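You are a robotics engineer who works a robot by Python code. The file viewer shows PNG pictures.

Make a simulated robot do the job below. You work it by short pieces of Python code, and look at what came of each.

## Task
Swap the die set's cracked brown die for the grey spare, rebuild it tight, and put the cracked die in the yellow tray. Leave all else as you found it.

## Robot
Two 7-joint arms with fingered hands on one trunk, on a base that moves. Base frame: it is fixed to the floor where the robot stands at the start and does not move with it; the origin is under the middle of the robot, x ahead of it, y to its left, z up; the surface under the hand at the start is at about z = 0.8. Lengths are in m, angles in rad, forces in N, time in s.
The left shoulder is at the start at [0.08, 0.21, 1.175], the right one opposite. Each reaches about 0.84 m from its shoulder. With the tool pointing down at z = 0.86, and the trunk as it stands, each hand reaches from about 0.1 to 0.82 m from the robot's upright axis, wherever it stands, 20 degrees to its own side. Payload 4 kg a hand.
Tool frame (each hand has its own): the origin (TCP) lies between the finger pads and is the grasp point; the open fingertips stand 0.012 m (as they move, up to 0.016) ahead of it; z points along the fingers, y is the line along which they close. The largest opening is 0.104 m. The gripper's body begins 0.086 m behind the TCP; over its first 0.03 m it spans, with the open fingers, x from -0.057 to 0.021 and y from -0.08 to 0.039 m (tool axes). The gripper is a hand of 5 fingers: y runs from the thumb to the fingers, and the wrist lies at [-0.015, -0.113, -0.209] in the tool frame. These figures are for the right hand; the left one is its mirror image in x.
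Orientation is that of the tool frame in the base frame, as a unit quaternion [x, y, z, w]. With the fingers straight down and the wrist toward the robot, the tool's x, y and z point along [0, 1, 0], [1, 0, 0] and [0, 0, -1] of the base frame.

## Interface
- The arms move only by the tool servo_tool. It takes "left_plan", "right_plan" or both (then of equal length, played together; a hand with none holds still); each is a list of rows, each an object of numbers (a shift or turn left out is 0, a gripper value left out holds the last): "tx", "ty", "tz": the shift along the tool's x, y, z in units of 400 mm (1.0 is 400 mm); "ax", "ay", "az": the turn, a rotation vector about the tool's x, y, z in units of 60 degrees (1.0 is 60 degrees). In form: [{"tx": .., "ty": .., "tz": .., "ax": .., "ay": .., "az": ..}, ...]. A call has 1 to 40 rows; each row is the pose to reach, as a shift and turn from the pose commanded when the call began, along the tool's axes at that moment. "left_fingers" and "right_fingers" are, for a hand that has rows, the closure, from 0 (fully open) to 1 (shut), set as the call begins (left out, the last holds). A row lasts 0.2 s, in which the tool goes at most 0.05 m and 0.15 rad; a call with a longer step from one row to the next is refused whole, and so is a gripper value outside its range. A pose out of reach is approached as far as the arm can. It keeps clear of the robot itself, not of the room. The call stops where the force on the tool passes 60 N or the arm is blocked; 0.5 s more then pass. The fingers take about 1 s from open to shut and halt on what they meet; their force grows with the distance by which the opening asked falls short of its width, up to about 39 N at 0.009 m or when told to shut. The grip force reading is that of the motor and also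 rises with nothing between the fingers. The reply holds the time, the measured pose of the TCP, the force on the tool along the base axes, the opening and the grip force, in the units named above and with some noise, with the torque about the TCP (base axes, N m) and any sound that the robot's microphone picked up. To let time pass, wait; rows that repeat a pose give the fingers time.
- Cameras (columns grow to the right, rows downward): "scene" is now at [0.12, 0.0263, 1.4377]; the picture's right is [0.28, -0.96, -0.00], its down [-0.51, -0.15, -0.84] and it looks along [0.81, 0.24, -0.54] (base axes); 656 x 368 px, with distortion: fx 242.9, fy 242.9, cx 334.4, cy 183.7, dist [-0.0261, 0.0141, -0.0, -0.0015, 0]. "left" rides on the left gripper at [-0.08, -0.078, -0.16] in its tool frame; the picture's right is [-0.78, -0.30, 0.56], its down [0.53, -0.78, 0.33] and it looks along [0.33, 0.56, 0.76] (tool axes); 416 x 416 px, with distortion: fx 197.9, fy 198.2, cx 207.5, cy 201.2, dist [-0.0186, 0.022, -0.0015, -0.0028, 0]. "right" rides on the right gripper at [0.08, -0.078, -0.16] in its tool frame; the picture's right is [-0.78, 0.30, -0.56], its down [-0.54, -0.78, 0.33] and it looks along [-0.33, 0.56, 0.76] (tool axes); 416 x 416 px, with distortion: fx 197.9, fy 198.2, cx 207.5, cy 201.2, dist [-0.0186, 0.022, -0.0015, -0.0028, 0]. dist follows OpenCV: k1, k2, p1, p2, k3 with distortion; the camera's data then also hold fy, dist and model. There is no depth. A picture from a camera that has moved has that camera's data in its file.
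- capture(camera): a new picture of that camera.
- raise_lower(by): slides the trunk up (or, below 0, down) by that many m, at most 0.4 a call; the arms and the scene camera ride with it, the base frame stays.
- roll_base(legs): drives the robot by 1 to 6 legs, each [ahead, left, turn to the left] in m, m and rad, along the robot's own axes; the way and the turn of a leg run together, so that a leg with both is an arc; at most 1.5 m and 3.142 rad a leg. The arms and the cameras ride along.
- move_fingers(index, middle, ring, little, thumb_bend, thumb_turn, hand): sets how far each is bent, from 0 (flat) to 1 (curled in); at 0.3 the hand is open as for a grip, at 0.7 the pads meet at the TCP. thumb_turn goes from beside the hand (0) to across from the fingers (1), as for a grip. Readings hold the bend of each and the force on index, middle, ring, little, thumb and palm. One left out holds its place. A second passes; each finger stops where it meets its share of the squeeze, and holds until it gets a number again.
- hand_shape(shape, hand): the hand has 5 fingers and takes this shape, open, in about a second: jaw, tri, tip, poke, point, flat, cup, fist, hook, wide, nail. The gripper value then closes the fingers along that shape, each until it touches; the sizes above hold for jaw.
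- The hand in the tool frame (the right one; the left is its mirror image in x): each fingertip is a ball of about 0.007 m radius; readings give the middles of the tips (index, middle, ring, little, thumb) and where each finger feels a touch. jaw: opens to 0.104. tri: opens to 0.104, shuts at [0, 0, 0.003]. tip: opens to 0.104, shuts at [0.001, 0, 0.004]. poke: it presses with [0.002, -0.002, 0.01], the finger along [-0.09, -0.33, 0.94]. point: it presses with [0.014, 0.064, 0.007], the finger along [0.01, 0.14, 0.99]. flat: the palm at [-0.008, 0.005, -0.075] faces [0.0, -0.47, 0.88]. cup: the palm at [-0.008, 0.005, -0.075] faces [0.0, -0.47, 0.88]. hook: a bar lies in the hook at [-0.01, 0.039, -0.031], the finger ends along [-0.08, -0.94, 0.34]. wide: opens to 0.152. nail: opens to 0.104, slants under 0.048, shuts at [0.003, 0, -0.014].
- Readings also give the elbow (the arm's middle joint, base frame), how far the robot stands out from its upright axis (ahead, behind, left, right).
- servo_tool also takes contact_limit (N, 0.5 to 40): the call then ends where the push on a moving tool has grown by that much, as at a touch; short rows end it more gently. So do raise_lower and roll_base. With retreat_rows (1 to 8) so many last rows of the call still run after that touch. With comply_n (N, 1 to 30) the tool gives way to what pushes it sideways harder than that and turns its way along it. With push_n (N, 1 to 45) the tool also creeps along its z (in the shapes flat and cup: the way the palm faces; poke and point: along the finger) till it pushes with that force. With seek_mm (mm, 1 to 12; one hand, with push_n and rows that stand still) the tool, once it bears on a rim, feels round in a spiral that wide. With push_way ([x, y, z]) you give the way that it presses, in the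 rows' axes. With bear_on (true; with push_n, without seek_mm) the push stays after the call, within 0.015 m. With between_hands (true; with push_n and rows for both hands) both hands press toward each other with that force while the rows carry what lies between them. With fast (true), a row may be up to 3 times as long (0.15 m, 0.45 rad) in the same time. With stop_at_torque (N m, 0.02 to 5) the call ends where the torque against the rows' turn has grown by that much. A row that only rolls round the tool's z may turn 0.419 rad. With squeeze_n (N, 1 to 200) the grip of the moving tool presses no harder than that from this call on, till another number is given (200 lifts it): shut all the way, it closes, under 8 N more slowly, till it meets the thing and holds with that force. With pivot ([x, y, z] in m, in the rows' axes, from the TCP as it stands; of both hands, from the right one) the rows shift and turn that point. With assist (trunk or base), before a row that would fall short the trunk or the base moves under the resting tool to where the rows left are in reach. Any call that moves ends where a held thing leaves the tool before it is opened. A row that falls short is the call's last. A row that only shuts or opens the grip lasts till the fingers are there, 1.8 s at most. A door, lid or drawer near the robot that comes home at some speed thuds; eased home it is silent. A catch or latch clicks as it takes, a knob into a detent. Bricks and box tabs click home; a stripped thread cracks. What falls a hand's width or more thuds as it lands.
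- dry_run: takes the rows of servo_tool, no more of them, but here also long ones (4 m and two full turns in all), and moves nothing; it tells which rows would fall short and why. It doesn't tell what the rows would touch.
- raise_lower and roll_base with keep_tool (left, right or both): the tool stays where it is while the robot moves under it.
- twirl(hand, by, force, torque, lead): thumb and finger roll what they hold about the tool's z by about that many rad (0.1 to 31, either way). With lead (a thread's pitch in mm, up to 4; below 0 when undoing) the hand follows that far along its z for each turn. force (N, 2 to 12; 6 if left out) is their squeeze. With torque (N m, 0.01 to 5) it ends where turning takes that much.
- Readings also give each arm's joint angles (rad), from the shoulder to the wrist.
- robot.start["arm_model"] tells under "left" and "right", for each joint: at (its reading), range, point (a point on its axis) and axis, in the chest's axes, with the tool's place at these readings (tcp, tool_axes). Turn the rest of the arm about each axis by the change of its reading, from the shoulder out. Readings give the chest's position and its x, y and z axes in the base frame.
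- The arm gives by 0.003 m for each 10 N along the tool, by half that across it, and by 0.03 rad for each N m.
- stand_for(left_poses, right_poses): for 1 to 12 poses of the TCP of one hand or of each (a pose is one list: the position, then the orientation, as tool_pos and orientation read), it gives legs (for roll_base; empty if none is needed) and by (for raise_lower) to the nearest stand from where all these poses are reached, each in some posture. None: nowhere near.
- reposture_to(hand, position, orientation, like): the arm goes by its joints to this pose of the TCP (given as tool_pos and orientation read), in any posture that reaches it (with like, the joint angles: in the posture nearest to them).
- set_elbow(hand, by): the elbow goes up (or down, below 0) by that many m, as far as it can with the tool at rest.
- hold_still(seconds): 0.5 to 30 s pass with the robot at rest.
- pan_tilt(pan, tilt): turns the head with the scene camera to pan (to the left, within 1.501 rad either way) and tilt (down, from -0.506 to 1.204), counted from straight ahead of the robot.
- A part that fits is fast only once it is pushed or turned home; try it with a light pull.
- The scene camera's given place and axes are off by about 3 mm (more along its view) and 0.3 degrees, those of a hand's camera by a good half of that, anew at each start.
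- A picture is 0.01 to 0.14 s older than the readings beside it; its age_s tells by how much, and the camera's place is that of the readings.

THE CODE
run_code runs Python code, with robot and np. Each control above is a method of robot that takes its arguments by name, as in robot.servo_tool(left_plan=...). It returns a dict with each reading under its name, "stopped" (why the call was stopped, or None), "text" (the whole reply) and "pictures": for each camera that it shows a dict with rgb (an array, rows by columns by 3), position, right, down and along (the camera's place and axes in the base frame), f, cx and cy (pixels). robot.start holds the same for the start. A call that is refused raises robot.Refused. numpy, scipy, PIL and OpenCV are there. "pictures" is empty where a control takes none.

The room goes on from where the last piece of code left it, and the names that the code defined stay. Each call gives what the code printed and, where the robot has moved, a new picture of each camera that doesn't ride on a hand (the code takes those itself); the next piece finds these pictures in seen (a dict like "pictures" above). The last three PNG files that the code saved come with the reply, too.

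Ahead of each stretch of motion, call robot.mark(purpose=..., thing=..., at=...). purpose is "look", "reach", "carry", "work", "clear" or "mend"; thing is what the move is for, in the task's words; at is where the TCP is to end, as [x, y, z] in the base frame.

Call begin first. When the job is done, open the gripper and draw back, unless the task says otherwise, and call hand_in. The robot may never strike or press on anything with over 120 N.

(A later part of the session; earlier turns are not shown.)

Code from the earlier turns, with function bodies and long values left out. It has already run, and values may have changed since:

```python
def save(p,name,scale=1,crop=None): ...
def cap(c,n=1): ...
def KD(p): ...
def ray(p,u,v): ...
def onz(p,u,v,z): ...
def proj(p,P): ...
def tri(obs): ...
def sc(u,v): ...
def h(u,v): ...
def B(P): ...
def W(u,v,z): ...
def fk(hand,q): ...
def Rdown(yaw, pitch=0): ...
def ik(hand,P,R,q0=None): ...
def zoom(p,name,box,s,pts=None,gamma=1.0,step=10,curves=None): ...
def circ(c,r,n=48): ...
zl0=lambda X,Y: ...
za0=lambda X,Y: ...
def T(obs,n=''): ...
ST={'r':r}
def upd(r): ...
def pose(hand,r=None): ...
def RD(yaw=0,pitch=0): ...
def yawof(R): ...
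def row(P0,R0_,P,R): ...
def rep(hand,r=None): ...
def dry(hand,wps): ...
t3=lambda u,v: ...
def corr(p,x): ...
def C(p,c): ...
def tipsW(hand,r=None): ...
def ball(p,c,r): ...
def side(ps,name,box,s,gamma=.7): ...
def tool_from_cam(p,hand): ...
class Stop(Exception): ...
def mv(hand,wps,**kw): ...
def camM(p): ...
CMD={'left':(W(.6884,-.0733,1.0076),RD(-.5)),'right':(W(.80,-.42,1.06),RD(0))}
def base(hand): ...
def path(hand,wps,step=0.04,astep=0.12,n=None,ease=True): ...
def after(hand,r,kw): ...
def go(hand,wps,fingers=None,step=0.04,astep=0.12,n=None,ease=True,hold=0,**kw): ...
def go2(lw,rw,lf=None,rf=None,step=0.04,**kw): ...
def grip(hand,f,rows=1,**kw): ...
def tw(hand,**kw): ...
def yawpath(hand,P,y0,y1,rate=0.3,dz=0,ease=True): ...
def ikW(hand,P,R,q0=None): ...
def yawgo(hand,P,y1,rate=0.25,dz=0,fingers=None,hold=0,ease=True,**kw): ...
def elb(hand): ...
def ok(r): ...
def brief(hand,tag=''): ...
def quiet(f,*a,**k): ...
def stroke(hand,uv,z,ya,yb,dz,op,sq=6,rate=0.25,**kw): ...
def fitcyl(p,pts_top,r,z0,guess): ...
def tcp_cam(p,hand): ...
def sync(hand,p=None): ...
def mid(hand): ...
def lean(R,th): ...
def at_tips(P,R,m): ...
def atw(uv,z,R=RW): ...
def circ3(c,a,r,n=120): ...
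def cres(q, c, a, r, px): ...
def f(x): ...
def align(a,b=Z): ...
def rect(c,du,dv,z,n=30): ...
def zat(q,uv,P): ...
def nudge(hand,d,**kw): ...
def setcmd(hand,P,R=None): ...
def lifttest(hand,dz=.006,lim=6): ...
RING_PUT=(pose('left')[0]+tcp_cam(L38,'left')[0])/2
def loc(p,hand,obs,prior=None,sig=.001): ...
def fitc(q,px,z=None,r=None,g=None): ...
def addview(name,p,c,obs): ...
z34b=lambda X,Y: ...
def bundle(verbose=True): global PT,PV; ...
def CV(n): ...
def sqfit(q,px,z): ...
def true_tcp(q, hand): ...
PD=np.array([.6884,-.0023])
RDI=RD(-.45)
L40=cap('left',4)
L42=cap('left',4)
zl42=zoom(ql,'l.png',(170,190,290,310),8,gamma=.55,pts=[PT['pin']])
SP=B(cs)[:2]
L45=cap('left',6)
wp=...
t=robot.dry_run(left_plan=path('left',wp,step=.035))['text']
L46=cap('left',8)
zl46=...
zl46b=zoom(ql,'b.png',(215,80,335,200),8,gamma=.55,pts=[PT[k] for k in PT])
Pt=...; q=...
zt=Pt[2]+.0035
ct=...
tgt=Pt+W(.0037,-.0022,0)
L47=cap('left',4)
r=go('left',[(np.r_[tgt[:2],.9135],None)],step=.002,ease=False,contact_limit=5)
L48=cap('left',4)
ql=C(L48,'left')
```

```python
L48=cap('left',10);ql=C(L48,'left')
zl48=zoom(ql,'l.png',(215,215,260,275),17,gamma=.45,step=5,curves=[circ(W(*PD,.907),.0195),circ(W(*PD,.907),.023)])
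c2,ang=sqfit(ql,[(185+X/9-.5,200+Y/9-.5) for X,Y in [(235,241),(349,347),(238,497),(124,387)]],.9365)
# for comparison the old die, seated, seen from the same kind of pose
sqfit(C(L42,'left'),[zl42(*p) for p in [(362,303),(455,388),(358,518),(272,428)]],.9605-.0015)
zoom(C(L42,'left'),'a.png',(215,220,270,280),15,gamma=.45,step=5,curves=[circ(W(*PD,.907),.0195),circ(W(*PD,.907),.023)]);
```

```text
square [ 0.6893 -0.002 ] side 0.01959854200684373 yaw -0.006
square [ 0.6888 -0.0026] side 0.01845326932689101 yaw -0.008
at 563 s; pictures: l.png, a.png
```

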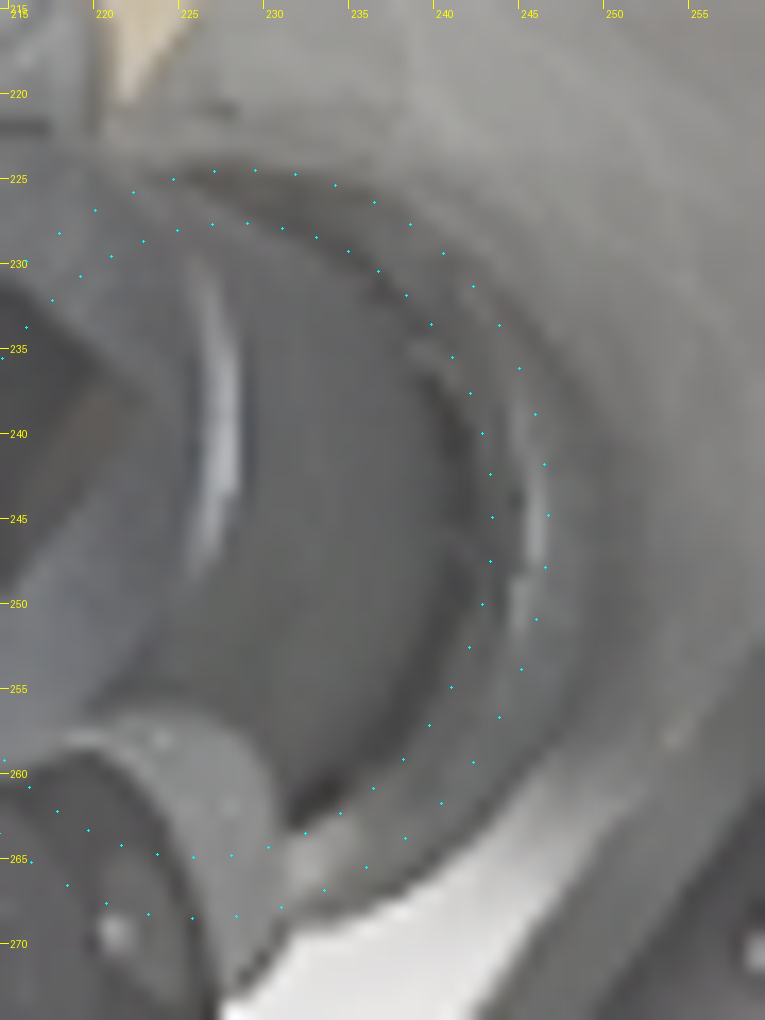

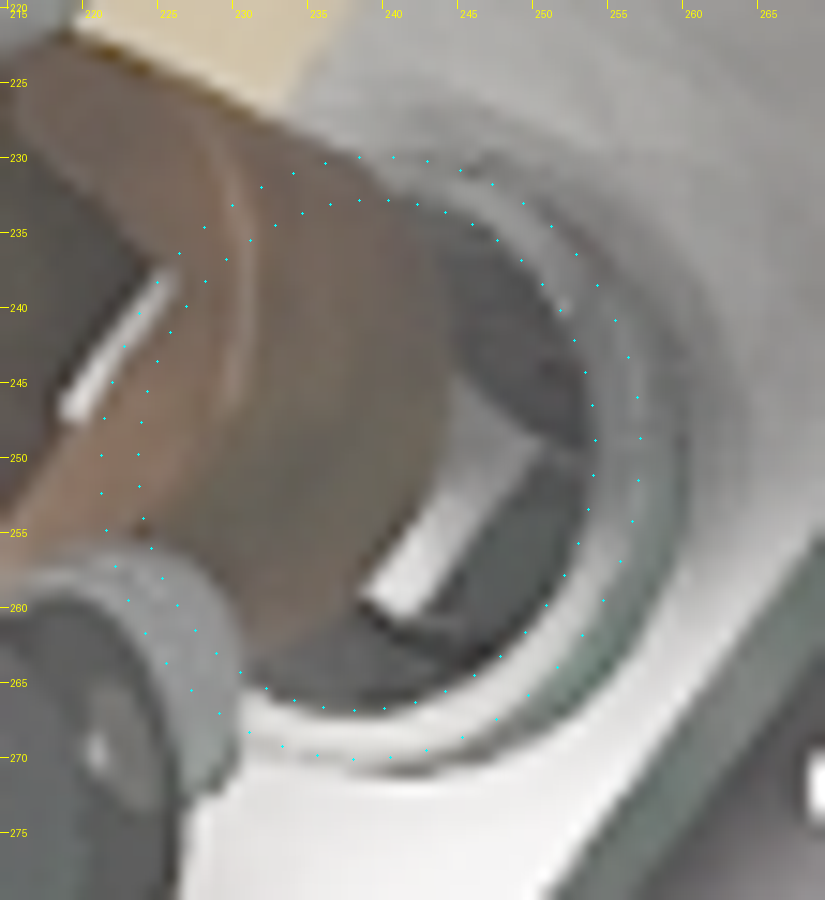

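```python
setcmd('left',np.r_[tgt[:2],.9335])
tgt=tgt+W(-.0013,-.0002,0)
r=go('left',[(np.r_[tgt[:2],.9335],None),(np.r_[tgt[:2],.9135],None)],step=.0014,ease=False,contact_limit=6)
L49=cap('left',6);ql=C(L49,'left');zl49=zoom(ql,'l.png',(185,200,285,300),9,gamma=.5,step=5,curves=[circ(W(*PD,.917),.0187)],pts=[PT['pin']]);print(B(tcp_cam(L49,'left')[0]),r.get('left_touch'))
```

```text
t=566.3 left B[ 0.6891 -0.0036  0.9189] yaw -0.445 zax [ 0.005 -0.002 -1.   ] F[-0.8  0.1 -1.8] M[ 0.01 -0.03  0.  ] w 0.0292 g 12.3 ff [6.6, 7.7, 0.1, 0.0, 11.3, 0.0] stop=stopped in row 16 (left hand): the force on the tool changed by as much as was asked; the commanded pose now lies on the row's line, as far along as the tool got
   > left joints allow a turn about the tool's z of: [3.316, -3.142]
   > stopped in row 16 (left hand): the force on the tool changed by as much as was asked; the commanded pose now lies on the row's line, as far along as the tool got
[ 0.6893 -0.0049  0.9191] [[-0.0065, 0.0163, 0.0034], [0.0067, 0.0155, 0.0053], None, None, [-0.0001, -0.0206, 0.0027]]
at 566 s; pictures: scene, l.png
```

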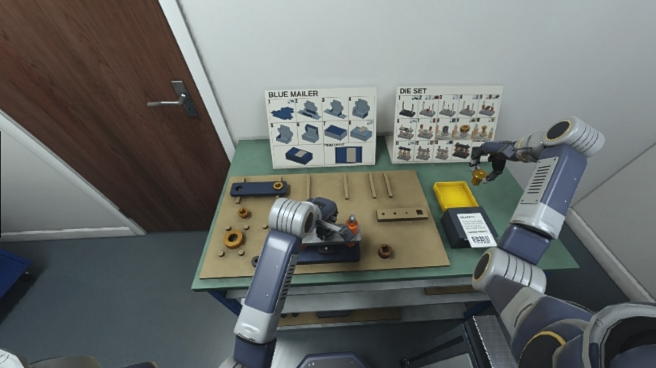

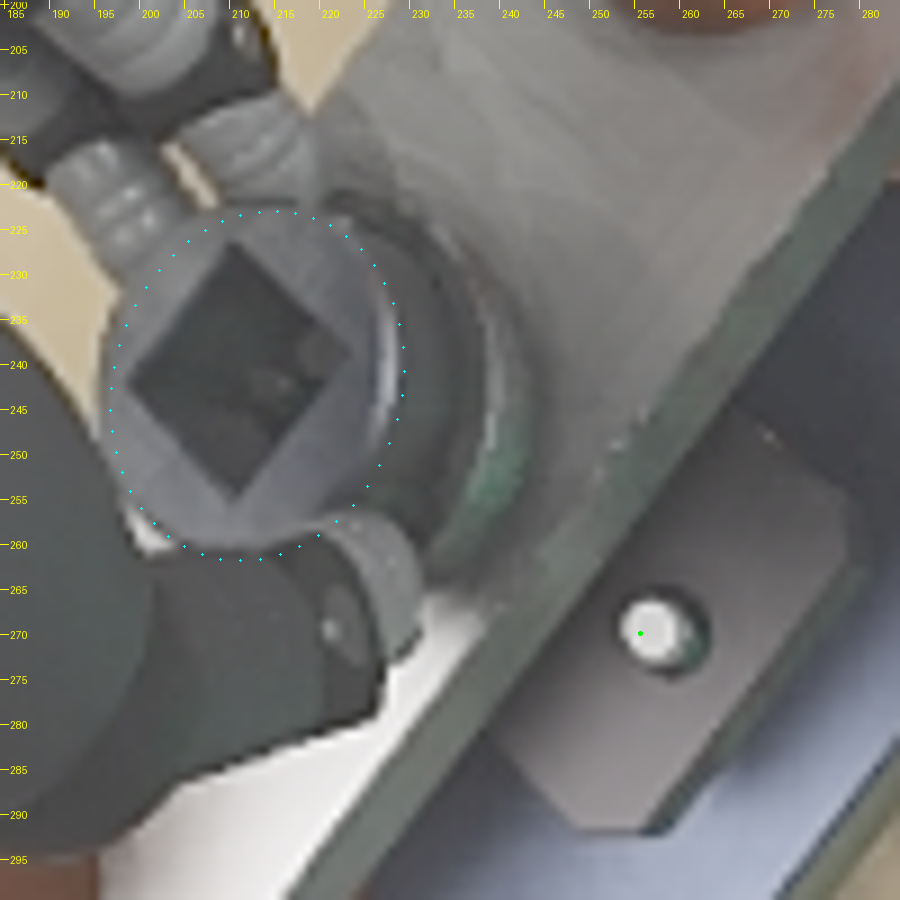

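```python
setcmd('left',np.r_[tgt[:2],.919])
ok(grip('left',.5,squeeze_n=12))
L50=cap('left',8);ql=C(L50,'left')
zl50=zoom(ql,'l.png',(170,190,290,310),8,gamma=.55,curves=[circ(W(*PD,.917),.0187)],pts=[PT['pin']])
zoom(C(L40,'left'),'a.png',(170,190,290,310),8,gamma=.55);
```

```text
t=567.8 left B[ 0.6896 -0.0014  0.919 ] yaw -0.445 zax [ 0.005 -0.002 -1.   ] F[ 0.1 -0.2  0. ] M[0.01 0.01 0.  ] w 0.0524 g 0.2 ff [0.0, 0.0, 0.1, 0.1, 0.1, 0.0] stop=None
   > left joints allow a turn about the tool's z of: [3.316, -3.142]
at 568 s; pictures: scene, l.png, a.png
```

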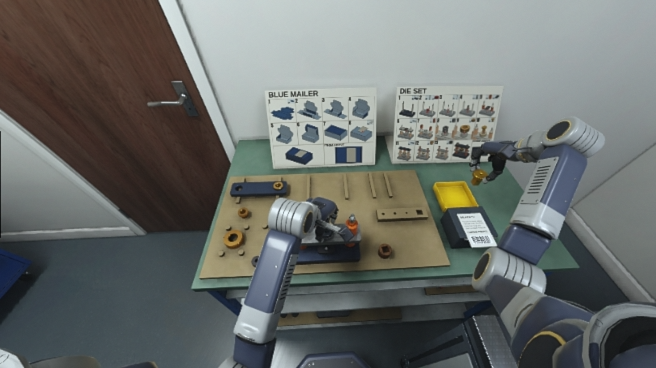

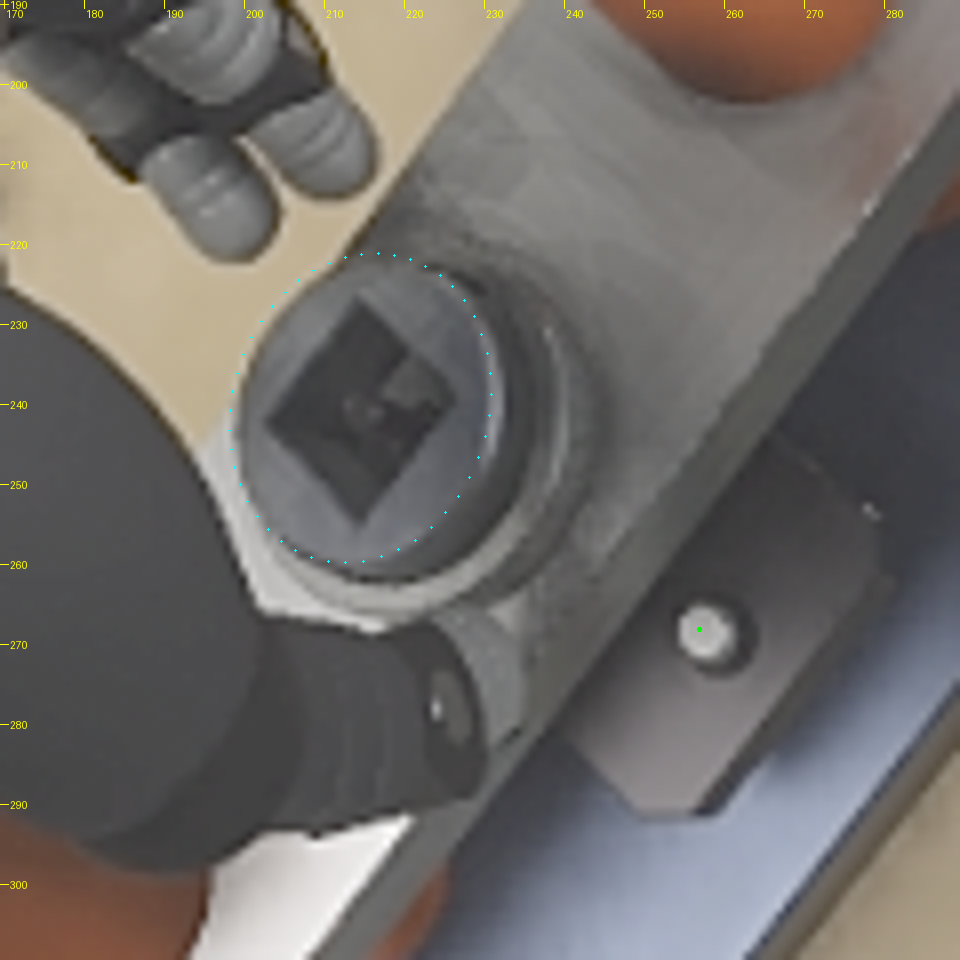

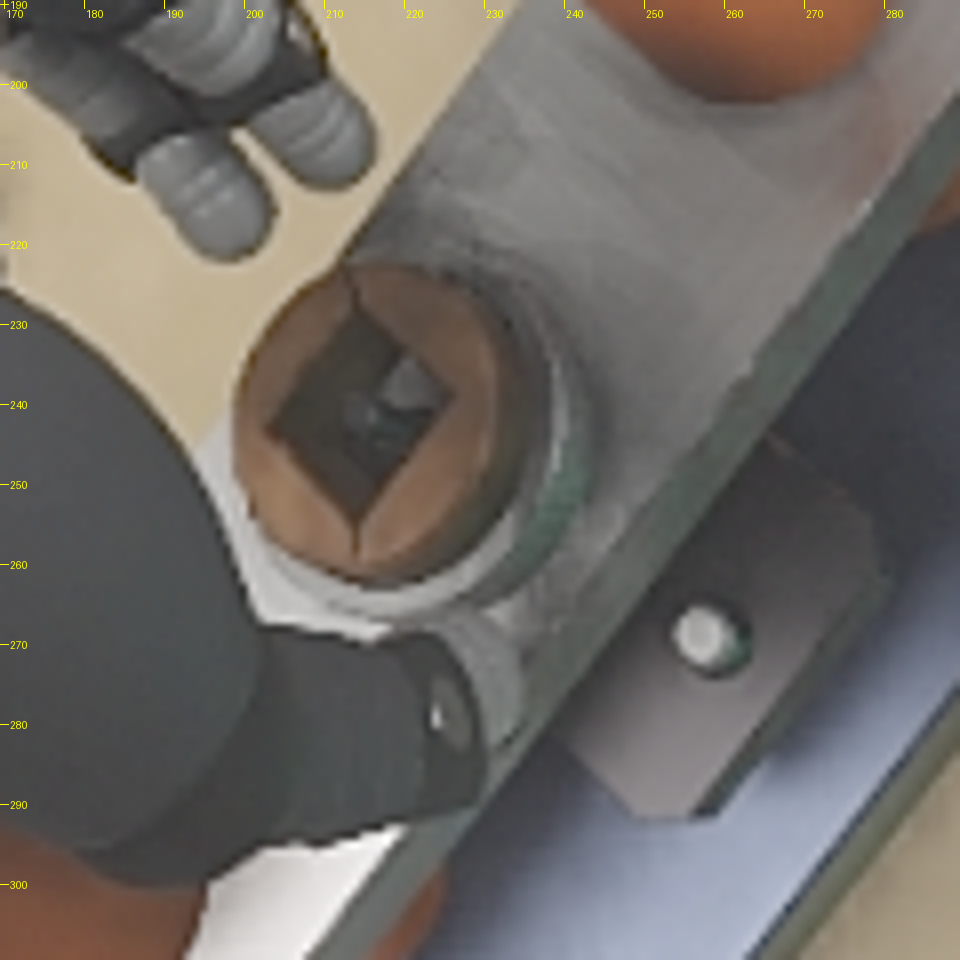

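```python
robot.mark(purpose='reach',thing='die ring',at=RING_PUT.tolist())
setcmd('left',W(.6893,-.0030,.919))
wp=[(W(.689,-.003,.97),RDI),(W(.692,.05,1.03),RD(-.35)),(W(.72,.22,.99),RD(-.12)),(RING_PUT+[0,0,.04],RD(0))]
t=robot.dry_run(left_plan=path('left',wp))['text'];print(t);assert t.startswith('every')
mv('left',wp,fingers=.36,hold=2)
L51=cap('left',4);ql=C(L51,'left');print(B(tcp_cam(L51,'left')[0]),B(RING_PUT))
zl51=zoom(ql,'l.png',(170,170,310,310),7,gamma=.55,pts=[PT[k] for k in PT])
```

```text
every row is in reach
left fingertips at the last pose, as now bent (base frame): [[0.678, 0.443, 0.867], [0.674, 0.459, 0.867], [0.632, 0.467, 0.927], [0.627, 0.478, 0.934], [0.611, 0.436, 0.868]]
t=571.2 left B[0.7293 0.2883 0.8726] yaw -0.002 zax [-0.002 -0.001 -1.   ] F[ 0.6 -0.1  0.6] M[-0.01  0.02  0.02] w 0.0687 g 0.0 ff [0.0, 0.0, 0.1, 0.0, 0.1, 0.1] stop=None
   > left joints allow a turn about the tool's z of: [3.142, -3.316]
[0.7269 0.2882 0.8715] [0.7269 0.2878 0.8311]
at 571 s; pictures: scene, l.png
```

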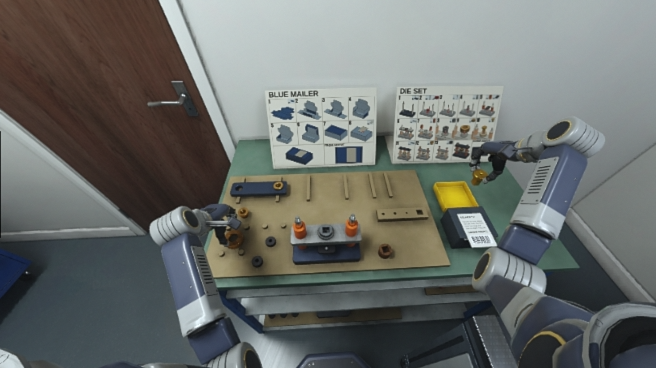

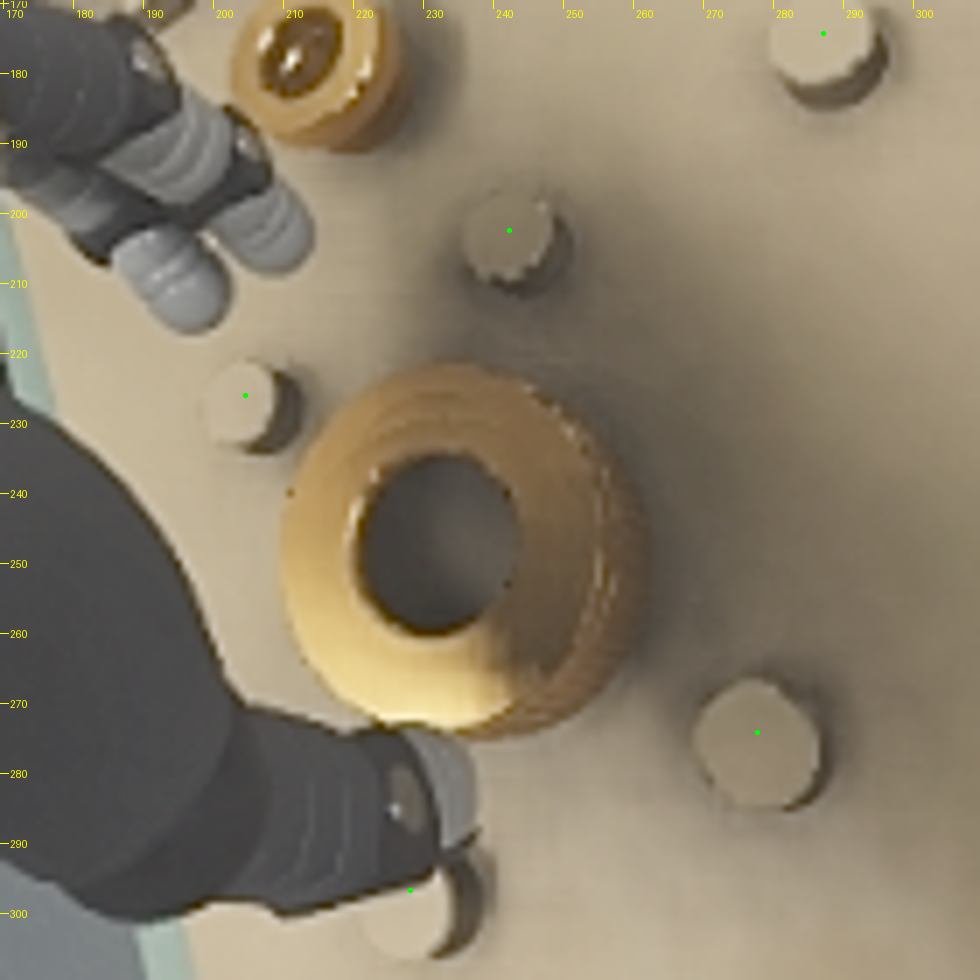

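```python
q,Pt,Rt=loc(L51,'left',dict(p2=zl51(756,744),p4=zl51(508,236),p3=zl51(238,405)))
cr,rr=fitc(q,[zl51(*p) for p in [(281,560),(300,460),(360,390),(450,361),(540,390),(595,460),(612,550),(595,640),(540,705),(450,735),(350,705),(300,645)]],z=.834)
setcmd('left',Pt)
ok(quiet(go,'left',[(np.r_[(cr+W(.0018,0,0))[:2],.8295],RD(0))],step=.014,hold=1));brief('left')
ok(grip('left',1.0,squeeze_n=10));print(ST['r']['left_fingertips'])
L52=cap('left',4);zl52=zoom(C(L52,'left'),'a.png',(170,190,270,290),9,gamma=.5,step=5);print(B(tcp_cam(L52,'left')[0]))
robot.mark(purpose='carry',thing='die ring onto the boss',at=W(*PD,.924).tolist())
P,R=base('left');RRI=RD(.5)
wp=[(P+[0,0,.04],RD(0)),(W(.715,.23,.99),RD(.1)),(W(.695,.09,1.04),RD(.3)),(W(.689,.005,1.02),RD(.45)),(W(*PD,.985),RRI),(W(*PD,.948),RRI)]
t=robot.dry_run(left_plan=path('left',wp,step=.035))['text'];print(t);assert t.startswith('every')
mv('left',wp,step=.035,hold=2)
L53=cap('left',8);ql=C(L53,'left');zl53=zoom(ql,'l.png',(180,195,300,315),8,gamma=.5,step=5,curves=[circ(W(*PD,.917),.0187),circ(W(*PD,.907),.023)],pts=[PT['pin'],PT['postR']]);print(B(tcp_cam(L53,'left')[0]))
```

```text
loc [0.7282 0.2874 0.8706] shift [ 0.0013 -0.0008 -0.0009] res px [-0.1  0.  -0.2  0.2  0.5 -0.3]
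circle [0.7254 0.2862 0.834 ] 0.0291 rms mm 0.43
 t=572.4 B[0.7256 0.2868 0.8293] yaw -0.00 F[ 0.1  0.1 -0.1] M[0.03 0.03 0.01] w 0.0687 ff [0.0, 0.0, 0.0, 0.1, 0.1, 0.1] el [0.34 0.18 0.98] None []
t=573.7 left B[0.7267 0.2842 0.8291] yaw -0.002 zax [-0.003  0.    -1.   ] F[0.2 0.6 0.4] M[0.02 0.01 0.01] w 0.0511 g 10.3 ff [2.7, 4.1, 0.0, 0.0, 6.7, 0.1] stop=None
   > left joints allow a turn about the tool's z of: [2.793, -3.142]
[[-0.0085, 0.0308, 0.0043], [0.0093, 0.0314, 0.004], [0.025, -0.007, -0.0581], [0.0364, -0.0086, -0.0644], [-0.0004, -0.0349, 0.0019]]
[0.7253 0.2849 0.8288]
every row is in reach
left fingertips at the last pose, as now bent (base frame): [[0.699, 0.166, 0.945], [0.688, 0.181, 0.945], [0.648, 0.167, 1.007], [0.64, 0.174, 1.013], [0.644, 0.129, 0.946]]
t=577.9 left B[ 0.687  -0.001   0.9496] yaw 0.501 zax [-0.004  0.001 -1.   ] F[ 0.6  0.2 -2.2] M[-0.04 -0.02 -0.01] w 0.0495 g 10.0 ff [4.2, 5.2, 0.0, 0.0, 9.5, 0.0] stop=None
   > left joints allow a turn about the tool's z of: [4.363, -2.269]
[ 0.6859 -0.0006  0.9516]
at 578 s; pictures: scene, a.png, l.png
```

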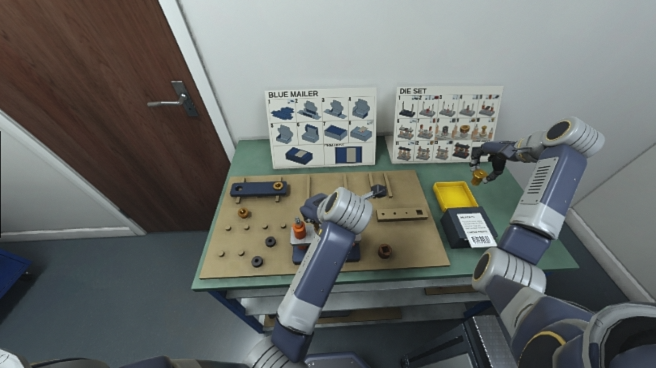

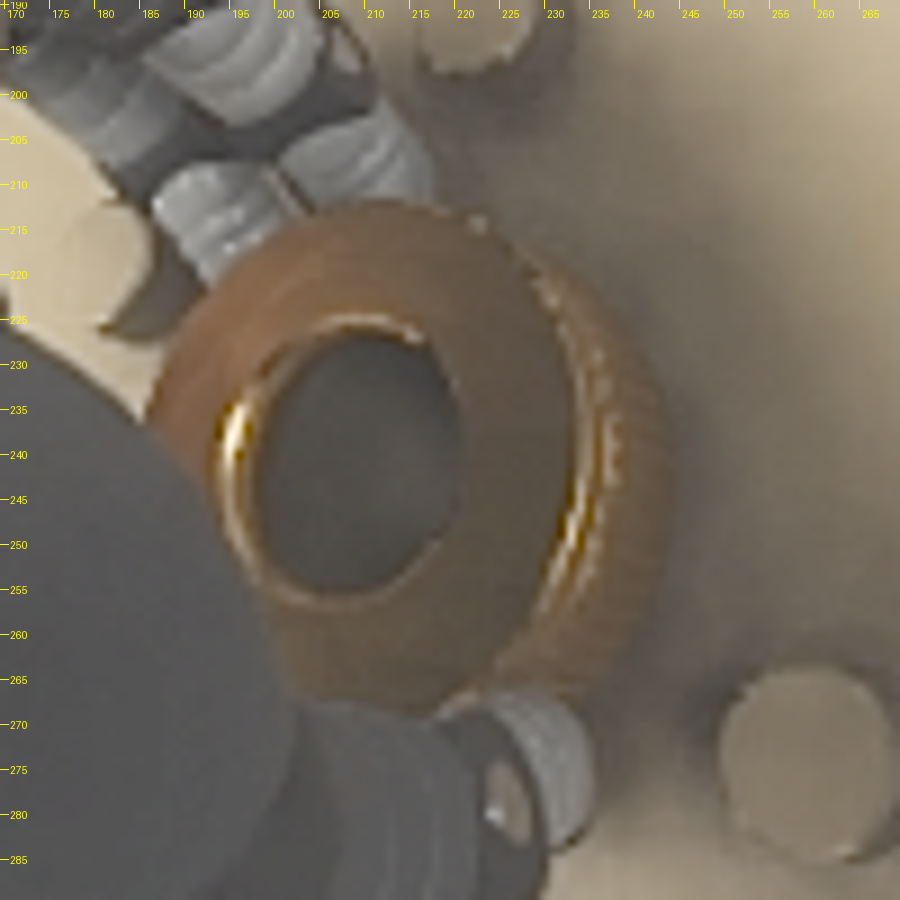

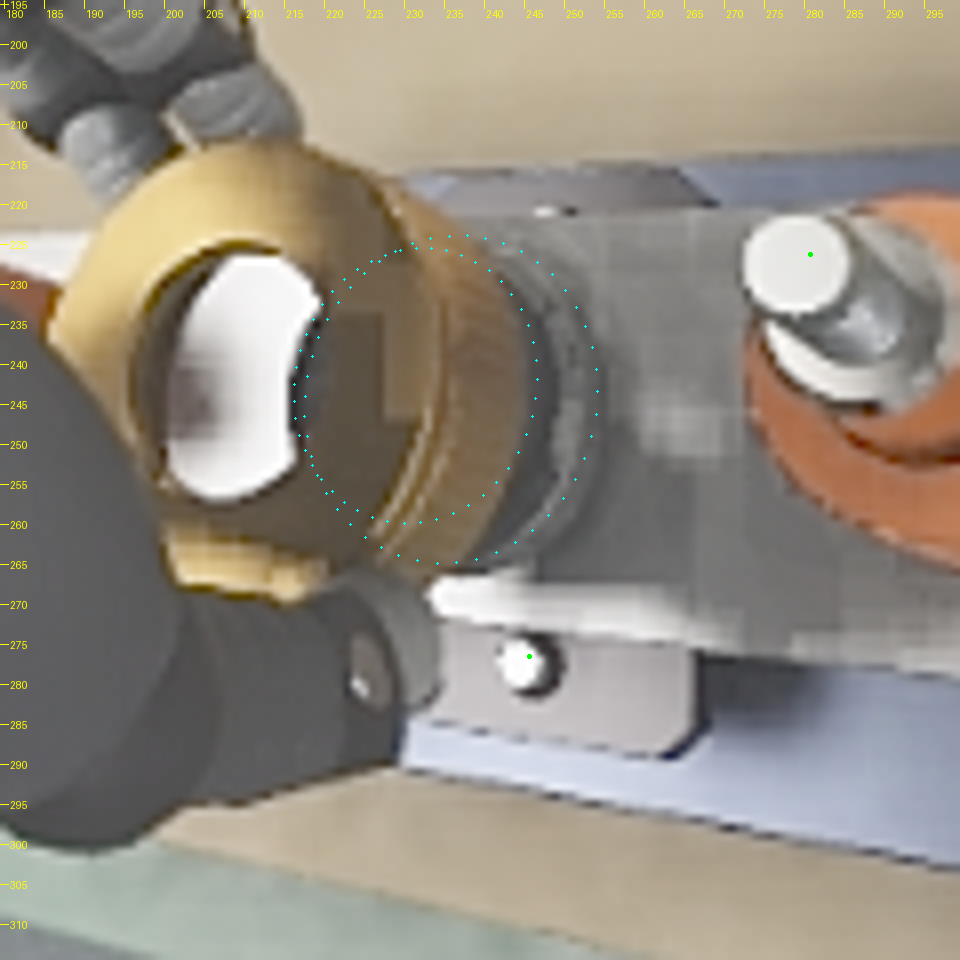

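```python
q,Pt,Rt=loc(L53,'left',dict(pin=zl53(521,664),postR=zl53(797,264)))
zt=Pt[2]+.005
c1,_=fitc(q,[zl53(*p) for p in [(48,325),(90,230),(170,165),(260,138),(340,160),(405,215),(440,290),(445,380),(425,470),(385,535)]],z=zt)
c2,_=fitc(q,[zl53(*p) for p in [(128,380),(145,305),(190,255),(240,241),(290,258),(322,310),(295,465),(250,497),(205,500),(160,485)]],z=zt)
cr=(c1+c2)/2
setcmd('left',Pt);tgt=Pt+(W(*PD,0)-cr)*[1,1,0];print(B(tgt),Rt.T@(cr-Pt))
ok(quiet(go,'left',[(np.r_[tgt[:2],.938],None)],step=.006,hold=1));brief('left')
r=go('left',[(np.r_[tgt[:2],.917],None)],step=.002,ease=False,contact_limit=6)
L54=cap('left',6);ql=C(L54,'left');zl54=zoom(ql,'l.png',(180,195,300,315),8,gamma=.5,step=5,curves=[circ(W(*PD,.927),.0285)],pts=[PT['pin'],PT['postR']]);print(B(tcp_cam(L54,'left')[0]))
```

```text
loc [ 0.6869 -0.0013  0.9504] shift [ 0.0011 -0.0007 -0.0012] res px [ 0.  -0.1  0.   0. ]
circle [0.6836 0.0005 0.9554] 0.0291 rms mm 0.32
circle [0.6841 0.0003 0.9554] 0.0151 rms mm 0.42
[ 0.6915 -0.0039  0.9504] [ 0.0029 -0.0019 -0.005 ]
 t=578.8 B[ 0.6916 -0.0045  0.9375] yaw 0.50 F[-0.4  0.1 -1.7] M[-0.01 -0.03 -0.02] w 0.0495 ff [4.1, 5.2, 0.0, 0.1, 9.6, 0.1] el [0.36 0.1  1.  ] None []
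t=581.8 left B[ 0.6908 -0.0031  0.9197] yaw 0.501 zax [-0.002  0.001 -1.   ] F[-0.3  1.2  0.6] M[-0.02 -0.03  0.03] w 0.0495 g 10.4 ff [4.2, 5.4, 0.0, 0.1, 10.0, 0.0] stop=stopped in row 11 (left hand): the force on the tool changed by as much as was asked; the commanded pose now lies on the row's line, as far along as the tool got
   > left joints allow a turn about the tool's z of: [4.363, -2.094]
   > stopped in row 11 (left hand): the force on the tool changed by as much as was asked; the commanded pose now lies on the row's line, as far along as the tool got
[ 0.691  -0.0037  0.9214]
at 582 s; pictures: scene, l.png
```

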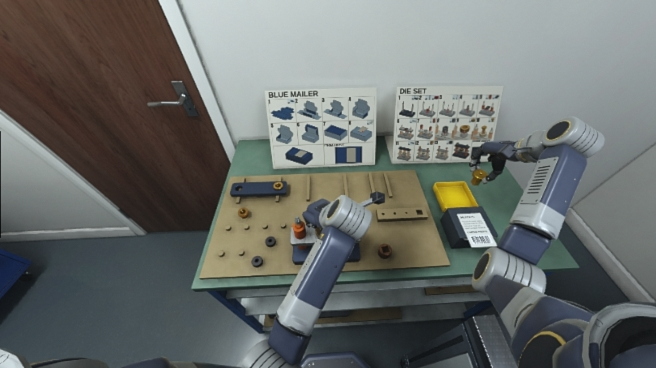

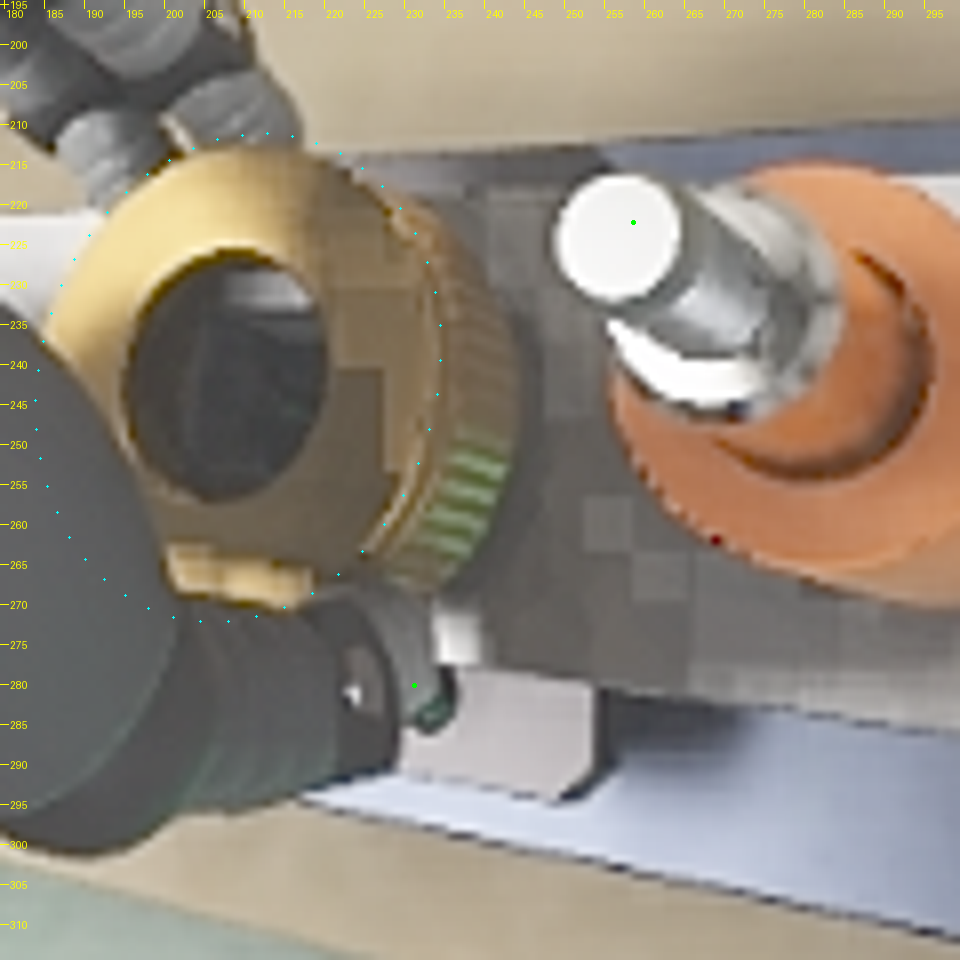

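```python
def turn(hand,Cuv,z0,z1,y1,off=(0,0),rate=.2,ease=True,hold=0,fingers=None,**kw):
    P0,R0_=base(hand);y0=yawof(R0_);N=max(2,int(np.ceil(abs(y1-y0)/rate)))
    t=np.arange(1,N+1)/N
    if ease: t=0.5*t+0.5*(0.5-0.5*np.cos(np.pi*t))
    o=np.array([off[0],off[1],0]);rows=[];poses=[]
    d0=P0-(W(*Cuv,z0)-RD(y0)@o)
    for a in t:
        R=RD(y0+(y1-y0)*a);P=W(*Cuv,z0+(z1-z0)*a)-R@o+d0*max(0,1-3*a)
        rows.append(row(P0,R0_,P,R));poses.append((P,R))
    rows+=[rows[-1]]*hold;ST['end_'+hand]=poses[-1]
    a={hand+'_plan':rows}
    if fingers is not None:a[hand+'_fingers']=float(fingers)
    r=upd(robot.servo_tool(**a,**kw));after(hand,r,kw)
    if r['stopped']:
        ym=yawof(pose(hand)[1]);a=np.clip((ym-y0)/(y1-y0),0,1);R=RD(ym);CMD[hand]=(W(*Cuv,z0+(z1-z0)*a)-R@o,R)
    return r
def tstroke(hand,Cuv,z,ya,yb,off,op,sq,tq,dz=-.0005):
    ok(quiet(grip,hand,op,squeeze_n=sq))
    ok(turn(hand,Cuv,z,z,ya,off,rate=.28))
    ok(quiet(grip,hand,1.0,squeeze_n=sq))
    r=turn(hand,Cuv,z,z+dz,yb,off,rate=.2,stop_at_torque=tq);brief(hand);return r
robot.mark(purpose='work',thing='die ring: tighten',at=W(*PD,.915).tolist())
setcmd('left',np.r_[tgt[:2],.9205],RRI)
r=turn('left',PD,.9195,.9188,-1.1,off=(.0029,-.0019),rate=.16,stop_at_torque=.25);brief('left')
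z=.9195;nst=1
for i in range(3):
    if r['stopped']:break
    r=tstroke('left',PD,z,.5,-1.1,(0,-.002),.37,10,.25,dz=-.001);z-=.0005;nst+=1
L55=cap('left',6);ql=C(L55,'left');zl55=zoom(ql,'l.png',(150,170,290,310),7,gamma=.5,step=10,curves=[circ(W(*PD,.921),.0285)],pts=[PT['pin'],PT['postR']]);print(B(tcp_cam(L55,'left')[0]))
```

```text
t=584.1 B[ 0.6871 -0.006   0.9195] yaw -1.10 F[0.5 1.2 1.8] M[ 0.01 -0.    0.06] w 0.0494 ff [4.1, 5.0, 0.0, 0.0, 10.3, 0.0] el [0.38 0.15 0.99] None []
Traceback (most recent call last):
  File "code85", line 29, in <module>
    r=tstroke('left',PD,z,.5,-1.1,(0,-.002),.37,10,.25,dz=-.001);z-=.0005;nst+=1
  File "code85", line 20, in tstroke
    ok(turn(hand,Cuv,z,z,ya,off,rate=.28))
       ~~~~^^^^^^^^^^^^^^^^^^^^^^^^^^^^^^
  File "code85", line 14, in turn
    r=upd(robot.servo_tool(**a,**kw));after(hand,r,kw)
          ~~~~~~~~~~~~~~~~^^^^^^^^^^
Refused: row 2 steps farther than a row can; nothing moved
at 586 s; pictures: scene
```

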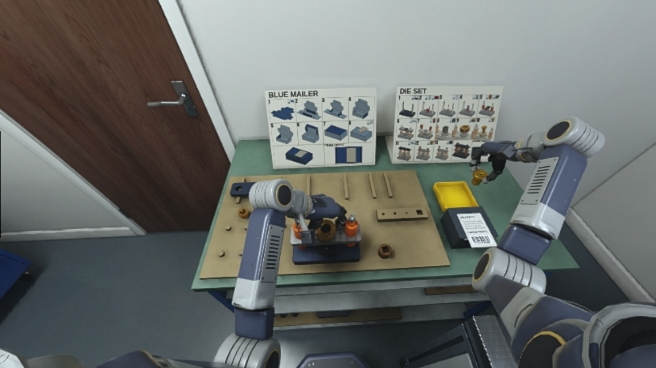

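```python
def tstroke(hand,Cuv,z,ya,yb,op,sq,tq,dz=-.0005,opened=False,rate=.22):
    if not opened: ok(quiet(grip,hand,op,squeeze_n=sq))
    ok(quiet(yawgo,hand,W(*Cuv,z),ya,rate=.28))
    ok(quiet(grip,hand,1.0,squeeze_n=sq))
    r=quiet(yawgo,hand,W(*Cuv,z),yb,rate=rate,dz=dz,stop_at_torque=tq);brief(hand)
    if r['stopped']: CMD[hand]=(W(*Cuv,z+dz/2),RD(yawof(pose(hand)[1])))
    return r
PDr=PD+[.0005,0]
for i in range(4):
    r=tstroke('left',PDr,z,.5,-1.1,.37,10,.25,dz=-.001,opened=(i==0));z-=.0005;nst+=1
    if r['stopped']:break
L55=cap('left',6);ql=C(L55,'left');zl55=zoom(ql,'l.png',(150,170,290,310),7,gamma=.5,step=10,curves=[circ(W(*PD,.921),.0285)],pts=[PT['pin'],PT['postR']]);print(B(tcp_cam(L55,'left')[0]))
```

```text
t=590.4 B[ 0.6871 -0.0039  0.9178] yaw -1.10 F[-4.5  1.5  1.3] M[-0.02  0.04  0.03] w 0.0495 ff [4.2, 4.1, 0.0, 0.1, 11.6, 0.1] el [0.38 0.15 0.99] None []
 t=597.8 B[ 0.6894 -0.0041  0.9181] yaw -1.10 F[-2.8 -1.4  0.1] M[-0.01  0.01  0.03] w 0.049 ff [4.8, 4.8, 0.0, 0.0, 9.9, 0.0] el [0.39 0.15 0.99] None []
 t=604.5 B[ 0.6895 -0.0038  0.9153] yaw -1.10 F[-1.5  1.1 -0.3] M[-0.01 -0.02  0.08] w 0.0495 ff [4.2, 5.2, 0.1, 0.1, 10.7, 0.0] el [0.38 0.15 0.99] None []
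 t=610.8 B[ 0.6878 -0.0045  0.9165] yaw -1.10 F[-2.2 -1.1  1. ] M[0.   0.   0.05] w 0.0498 ff [4.7, 5.4, 0.0, 0.0, 9.8, 0.0] el [0.38 0.15 0.99] None []
[ 0.6878 -0.0028  0.918 ]
at 611 s; pictures: scene, l.png
```

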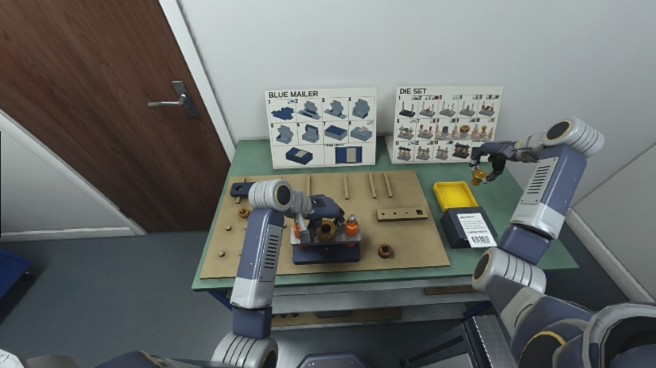

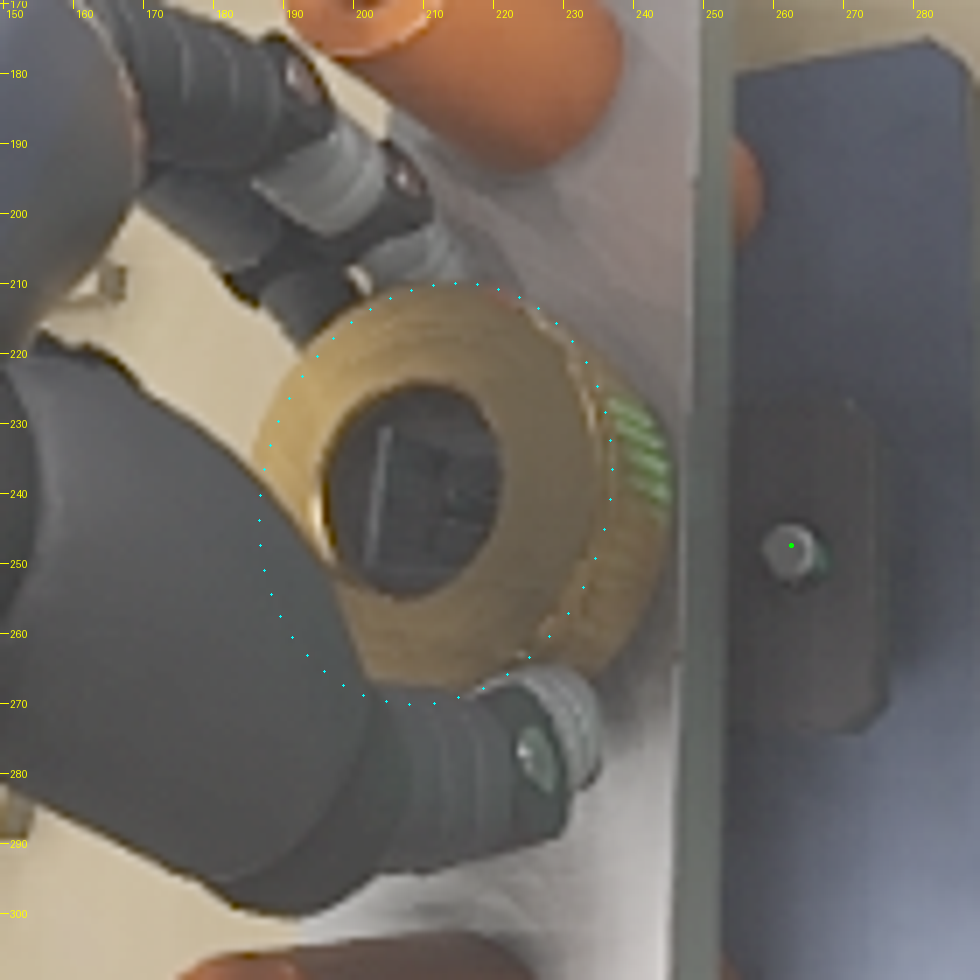

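```python
PDr=PD+[-.0002,0]
for i in range(9):
    r=tstroke('left',PDr,z,.5,-1.1,.37,10,.25,dz=-.001);z=max(z-.0005,.9145);nst+=1
    if r['stopped']:break
print(nst,r['text'].split('\n')[-1],r['left_fingertips'])
L55=cap('left',6);ql=C(L55,'left');zl55=zoom(ql,'l.png',(150,170,290,310),7,gamma=.5,step=10,curves=[circ(W(*PD,.921),.0285)],pts=[PT['pin'],PT['postR']]);print(B(tcp_cam(L55,'left')[0]))
```

```text
t=617.4 B[ 0.6888 -0.003   0.9154] yaw -1.11 F[-2.8 -2.   2.3] M[0.   0.01 0.05] w 0.0495 ff [5.6, 4.3, 0.0, 0.0, 9.6, 0.0] el [0.39 0.15 0.99] None []
 t=624.4 B[ 0.6875 -0.0015  0.9154] yaw -1.10 F[-0.3  2.6  1.2] M[0.05 0.03 0.06] w 0.0497 ff [4.2, 4.5, 0.0, 0.1, 10.7, 0.1] el [0.38 0.15 0.99] None []
 t=631.1 B[ 0.6885 -0.0032  0.9141] yaw -1.10 F[-1.2 -0.   1.4] M[ 0.03 -0.03  0.06] w 0.0493 ff [4.3, 4.7, 0.0, 0.0, 9.9, 0.0] el [0.38 0.15 0.99] None []
 t=637.3 B[ 0.6883 -0.0022  0.9151] yaw -1.10 F[-0.8  0.7  2.5] M[-0.01 -0.04  0.01] w 0.0491 ff [4.0, 4.3, 0.1, 0.0, 9.8, 0.0] el [0.38 0.15 0.99] None []
 t=643.9 B[ 0.6888 -0.0034  0.9149] yaw -1.10 F[-0.8  1.3  1.7] M[-0.    0.04  0.02] w 0.0492 ff [4.1, 5.2, 0.0, 0.0, 10.0, 0.0] el [0.38 0.14 0.99] None []
 t=650.3 B[ 0.6876 -0.0022  0.9136] yaw -1.10 F[-1.1  0.2  2.3] M[ 0.02 -0.04  0.06] w 0.0505 ff [4.1, 5.2, 0.0, 0.1, 10.0, 0.1] el [0.38 0.15 0.99] None []
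 t=657.0 B[ 0.688  -0.0036  0.9119] yaw -1.10 F[-2.3  0.   2.6] M[-0.02  0.04  0.08] w 0.0498 ff [3.9, 4.6, 0.0, 0.0, 9.7, 0.0] el [0.38 0.15 0.99] None []
 t=663.1 B[ 0.6874 -0.0066  0.913 ] yaw -0.55 F[-1.4 -2.5 -0.3] M[-0.02 -0.06  0.26] w 0.0487 ff [3.0, 6.9, 0.0, 0.0, 10.9, 0.0] el [0.35 0.16 0.98] stopped in row 6 (left hand): the torque grew by the amount asked; the commanded pose is now the measured one []
13 stopped in row 6 (left hand): the torque grew by the amount asked; the commanded pose is now the measured one [[-0.0078, 0.0304, 0.0043], [0.0093, 0.0314, 0.004], [0.025, -0.0052, -0.0665], [0.0374, -0.0053, -0.0699], [-0.0031, -0.0327, 0.003]]
[ 0.6851 -0.0066  0.9126]
at 663 s; pictures: scene, l.png
```

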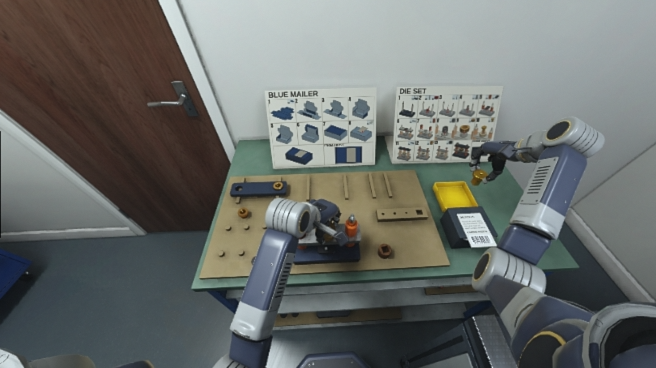

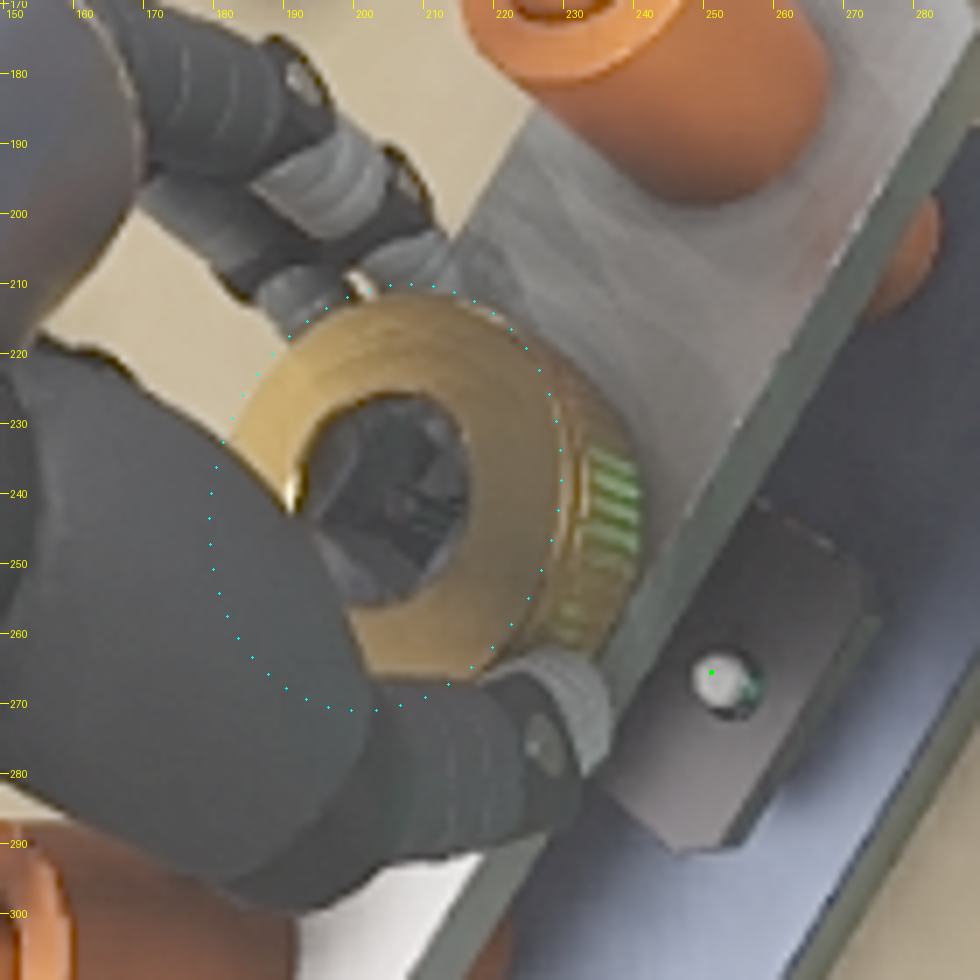

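```python
p=cap('left');setcmd('left',(pose('left')[0]+tcp_cam(p,'left')[0])/2,pose('left')[1])
ok(quiet(grip,'left',.37,squeeze_n=25))
ok(quiet(go,'left',[(W(*PDr,.9148),RD(-.3))],hold=1));brief('left')
ok(quiet(grip,'left',1.0,squeeze_n=25));brief('left')
L56=cap('left',4)
for y in (-.36,-.42,-.48):
    r=quiet(yawgo,'left',W(*PDr,.9148),y,rate=.03,ease=False,hold=1,stop_at_torque=.6);brief('left');print(r['left_fingertips'],r.get('left_touch'))
    if r['stopped'] or abs(r['left_moment'][2])>.6:break
L57=cap('left',4);side([L56,L57],'l.png',(170,195,260,285),8,gamma=.5)
```

```text
t=665.8 B[ 0.6889 -0.0007  0.9146] yaw -0.31 F[ 0.4 -0.7  0.3] M[ 0.02 -0.    0.04] w 0.0652 ff [0.0, 0.1, 0.0, 0.0, 0.1, 0.0] el [0.35 0.16 0.98] None []
 t=666.9 B[ 0.6887 -0.0007  0.9143] yaw -0.31 F[-0.5  0.4 -0.1] M[0.   0.   0.03] w 0.0493 ff [8.7, 7.6, 0.0, 0.0, 16.6, 0.0] el [0.35 0.16 0.98] None []
 t=667.8 B[ 0.689  -0.0002  0.9145] yaw -0.36 F[-0.4  2.6 -1. ] M[-0.    0.03  0.2 ] w 0.0446 ff [12.2, 12.8, 0.1, 0.0, 25.1, 0.0] el [0.35 0.16 0.98] None []
[[-0.0087, 0.032, 0.0037], [0.0092, 0.0302, 0.004], [0.0246, -0.006, -0.065], [0.0366, -0.0074, -0.0693], [-0.0023, -0.0326, 0.0033]] [[-0.0078, 0.0282, 0.0037], [0.007, 0.0258, 0.0037], None, None, [-0.0021, -0.029, 0.0028]]
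 t=668.5 B[0.6901 0.0021 0.9138] yaw -0.42 F[-0.4  3.1  1.1] M[0.04 0.09 0.38] w 0.0446 ff [11.8, 13.3, 0.0, 0.0, 26.1, 0.1] el [0.34 0.16 0.98] None []
[[-0.0084, 0.0318, 0.0037], [0.0092, 0.0302, 0.004], [0.0251, -0.0041, -0.0658], [0.0368, -0.0052, -0.0701], [-0.004, -0.0335, 0.0034]] [[-0.0067, 0.0279, 0.0038], [0.0071, 0.0266, 0.0044], None, None, [-0.0034, -0.0298, 0.0024]]
 t=669.5 B[0.69   0.0019 0.9139] yaw -0.47 F[1.  1.4 2.3] M[0.04 0.02 0.51] w 0.0444 ff [12.0, 14.4, 0.1, 0.0, 26.0, 0.0] el [0.35 0.16 0.98] None []
[[-0.0084, 0.0318, 0.0037], [0.0092, 0.0302, 0.004], [0.0251, -0.0041, -0.0658], [0.0368, -0.0052, -0.0701], [-0.0024, -0.0327, 0.0034]] [[-0.0083, 0.0277, 0.0037], [0.0073, 0.0258, 0.0043], None, None, [-0.003, -0.0288, 0.0033]]
at 670 s; pictures: scene, l.png
```

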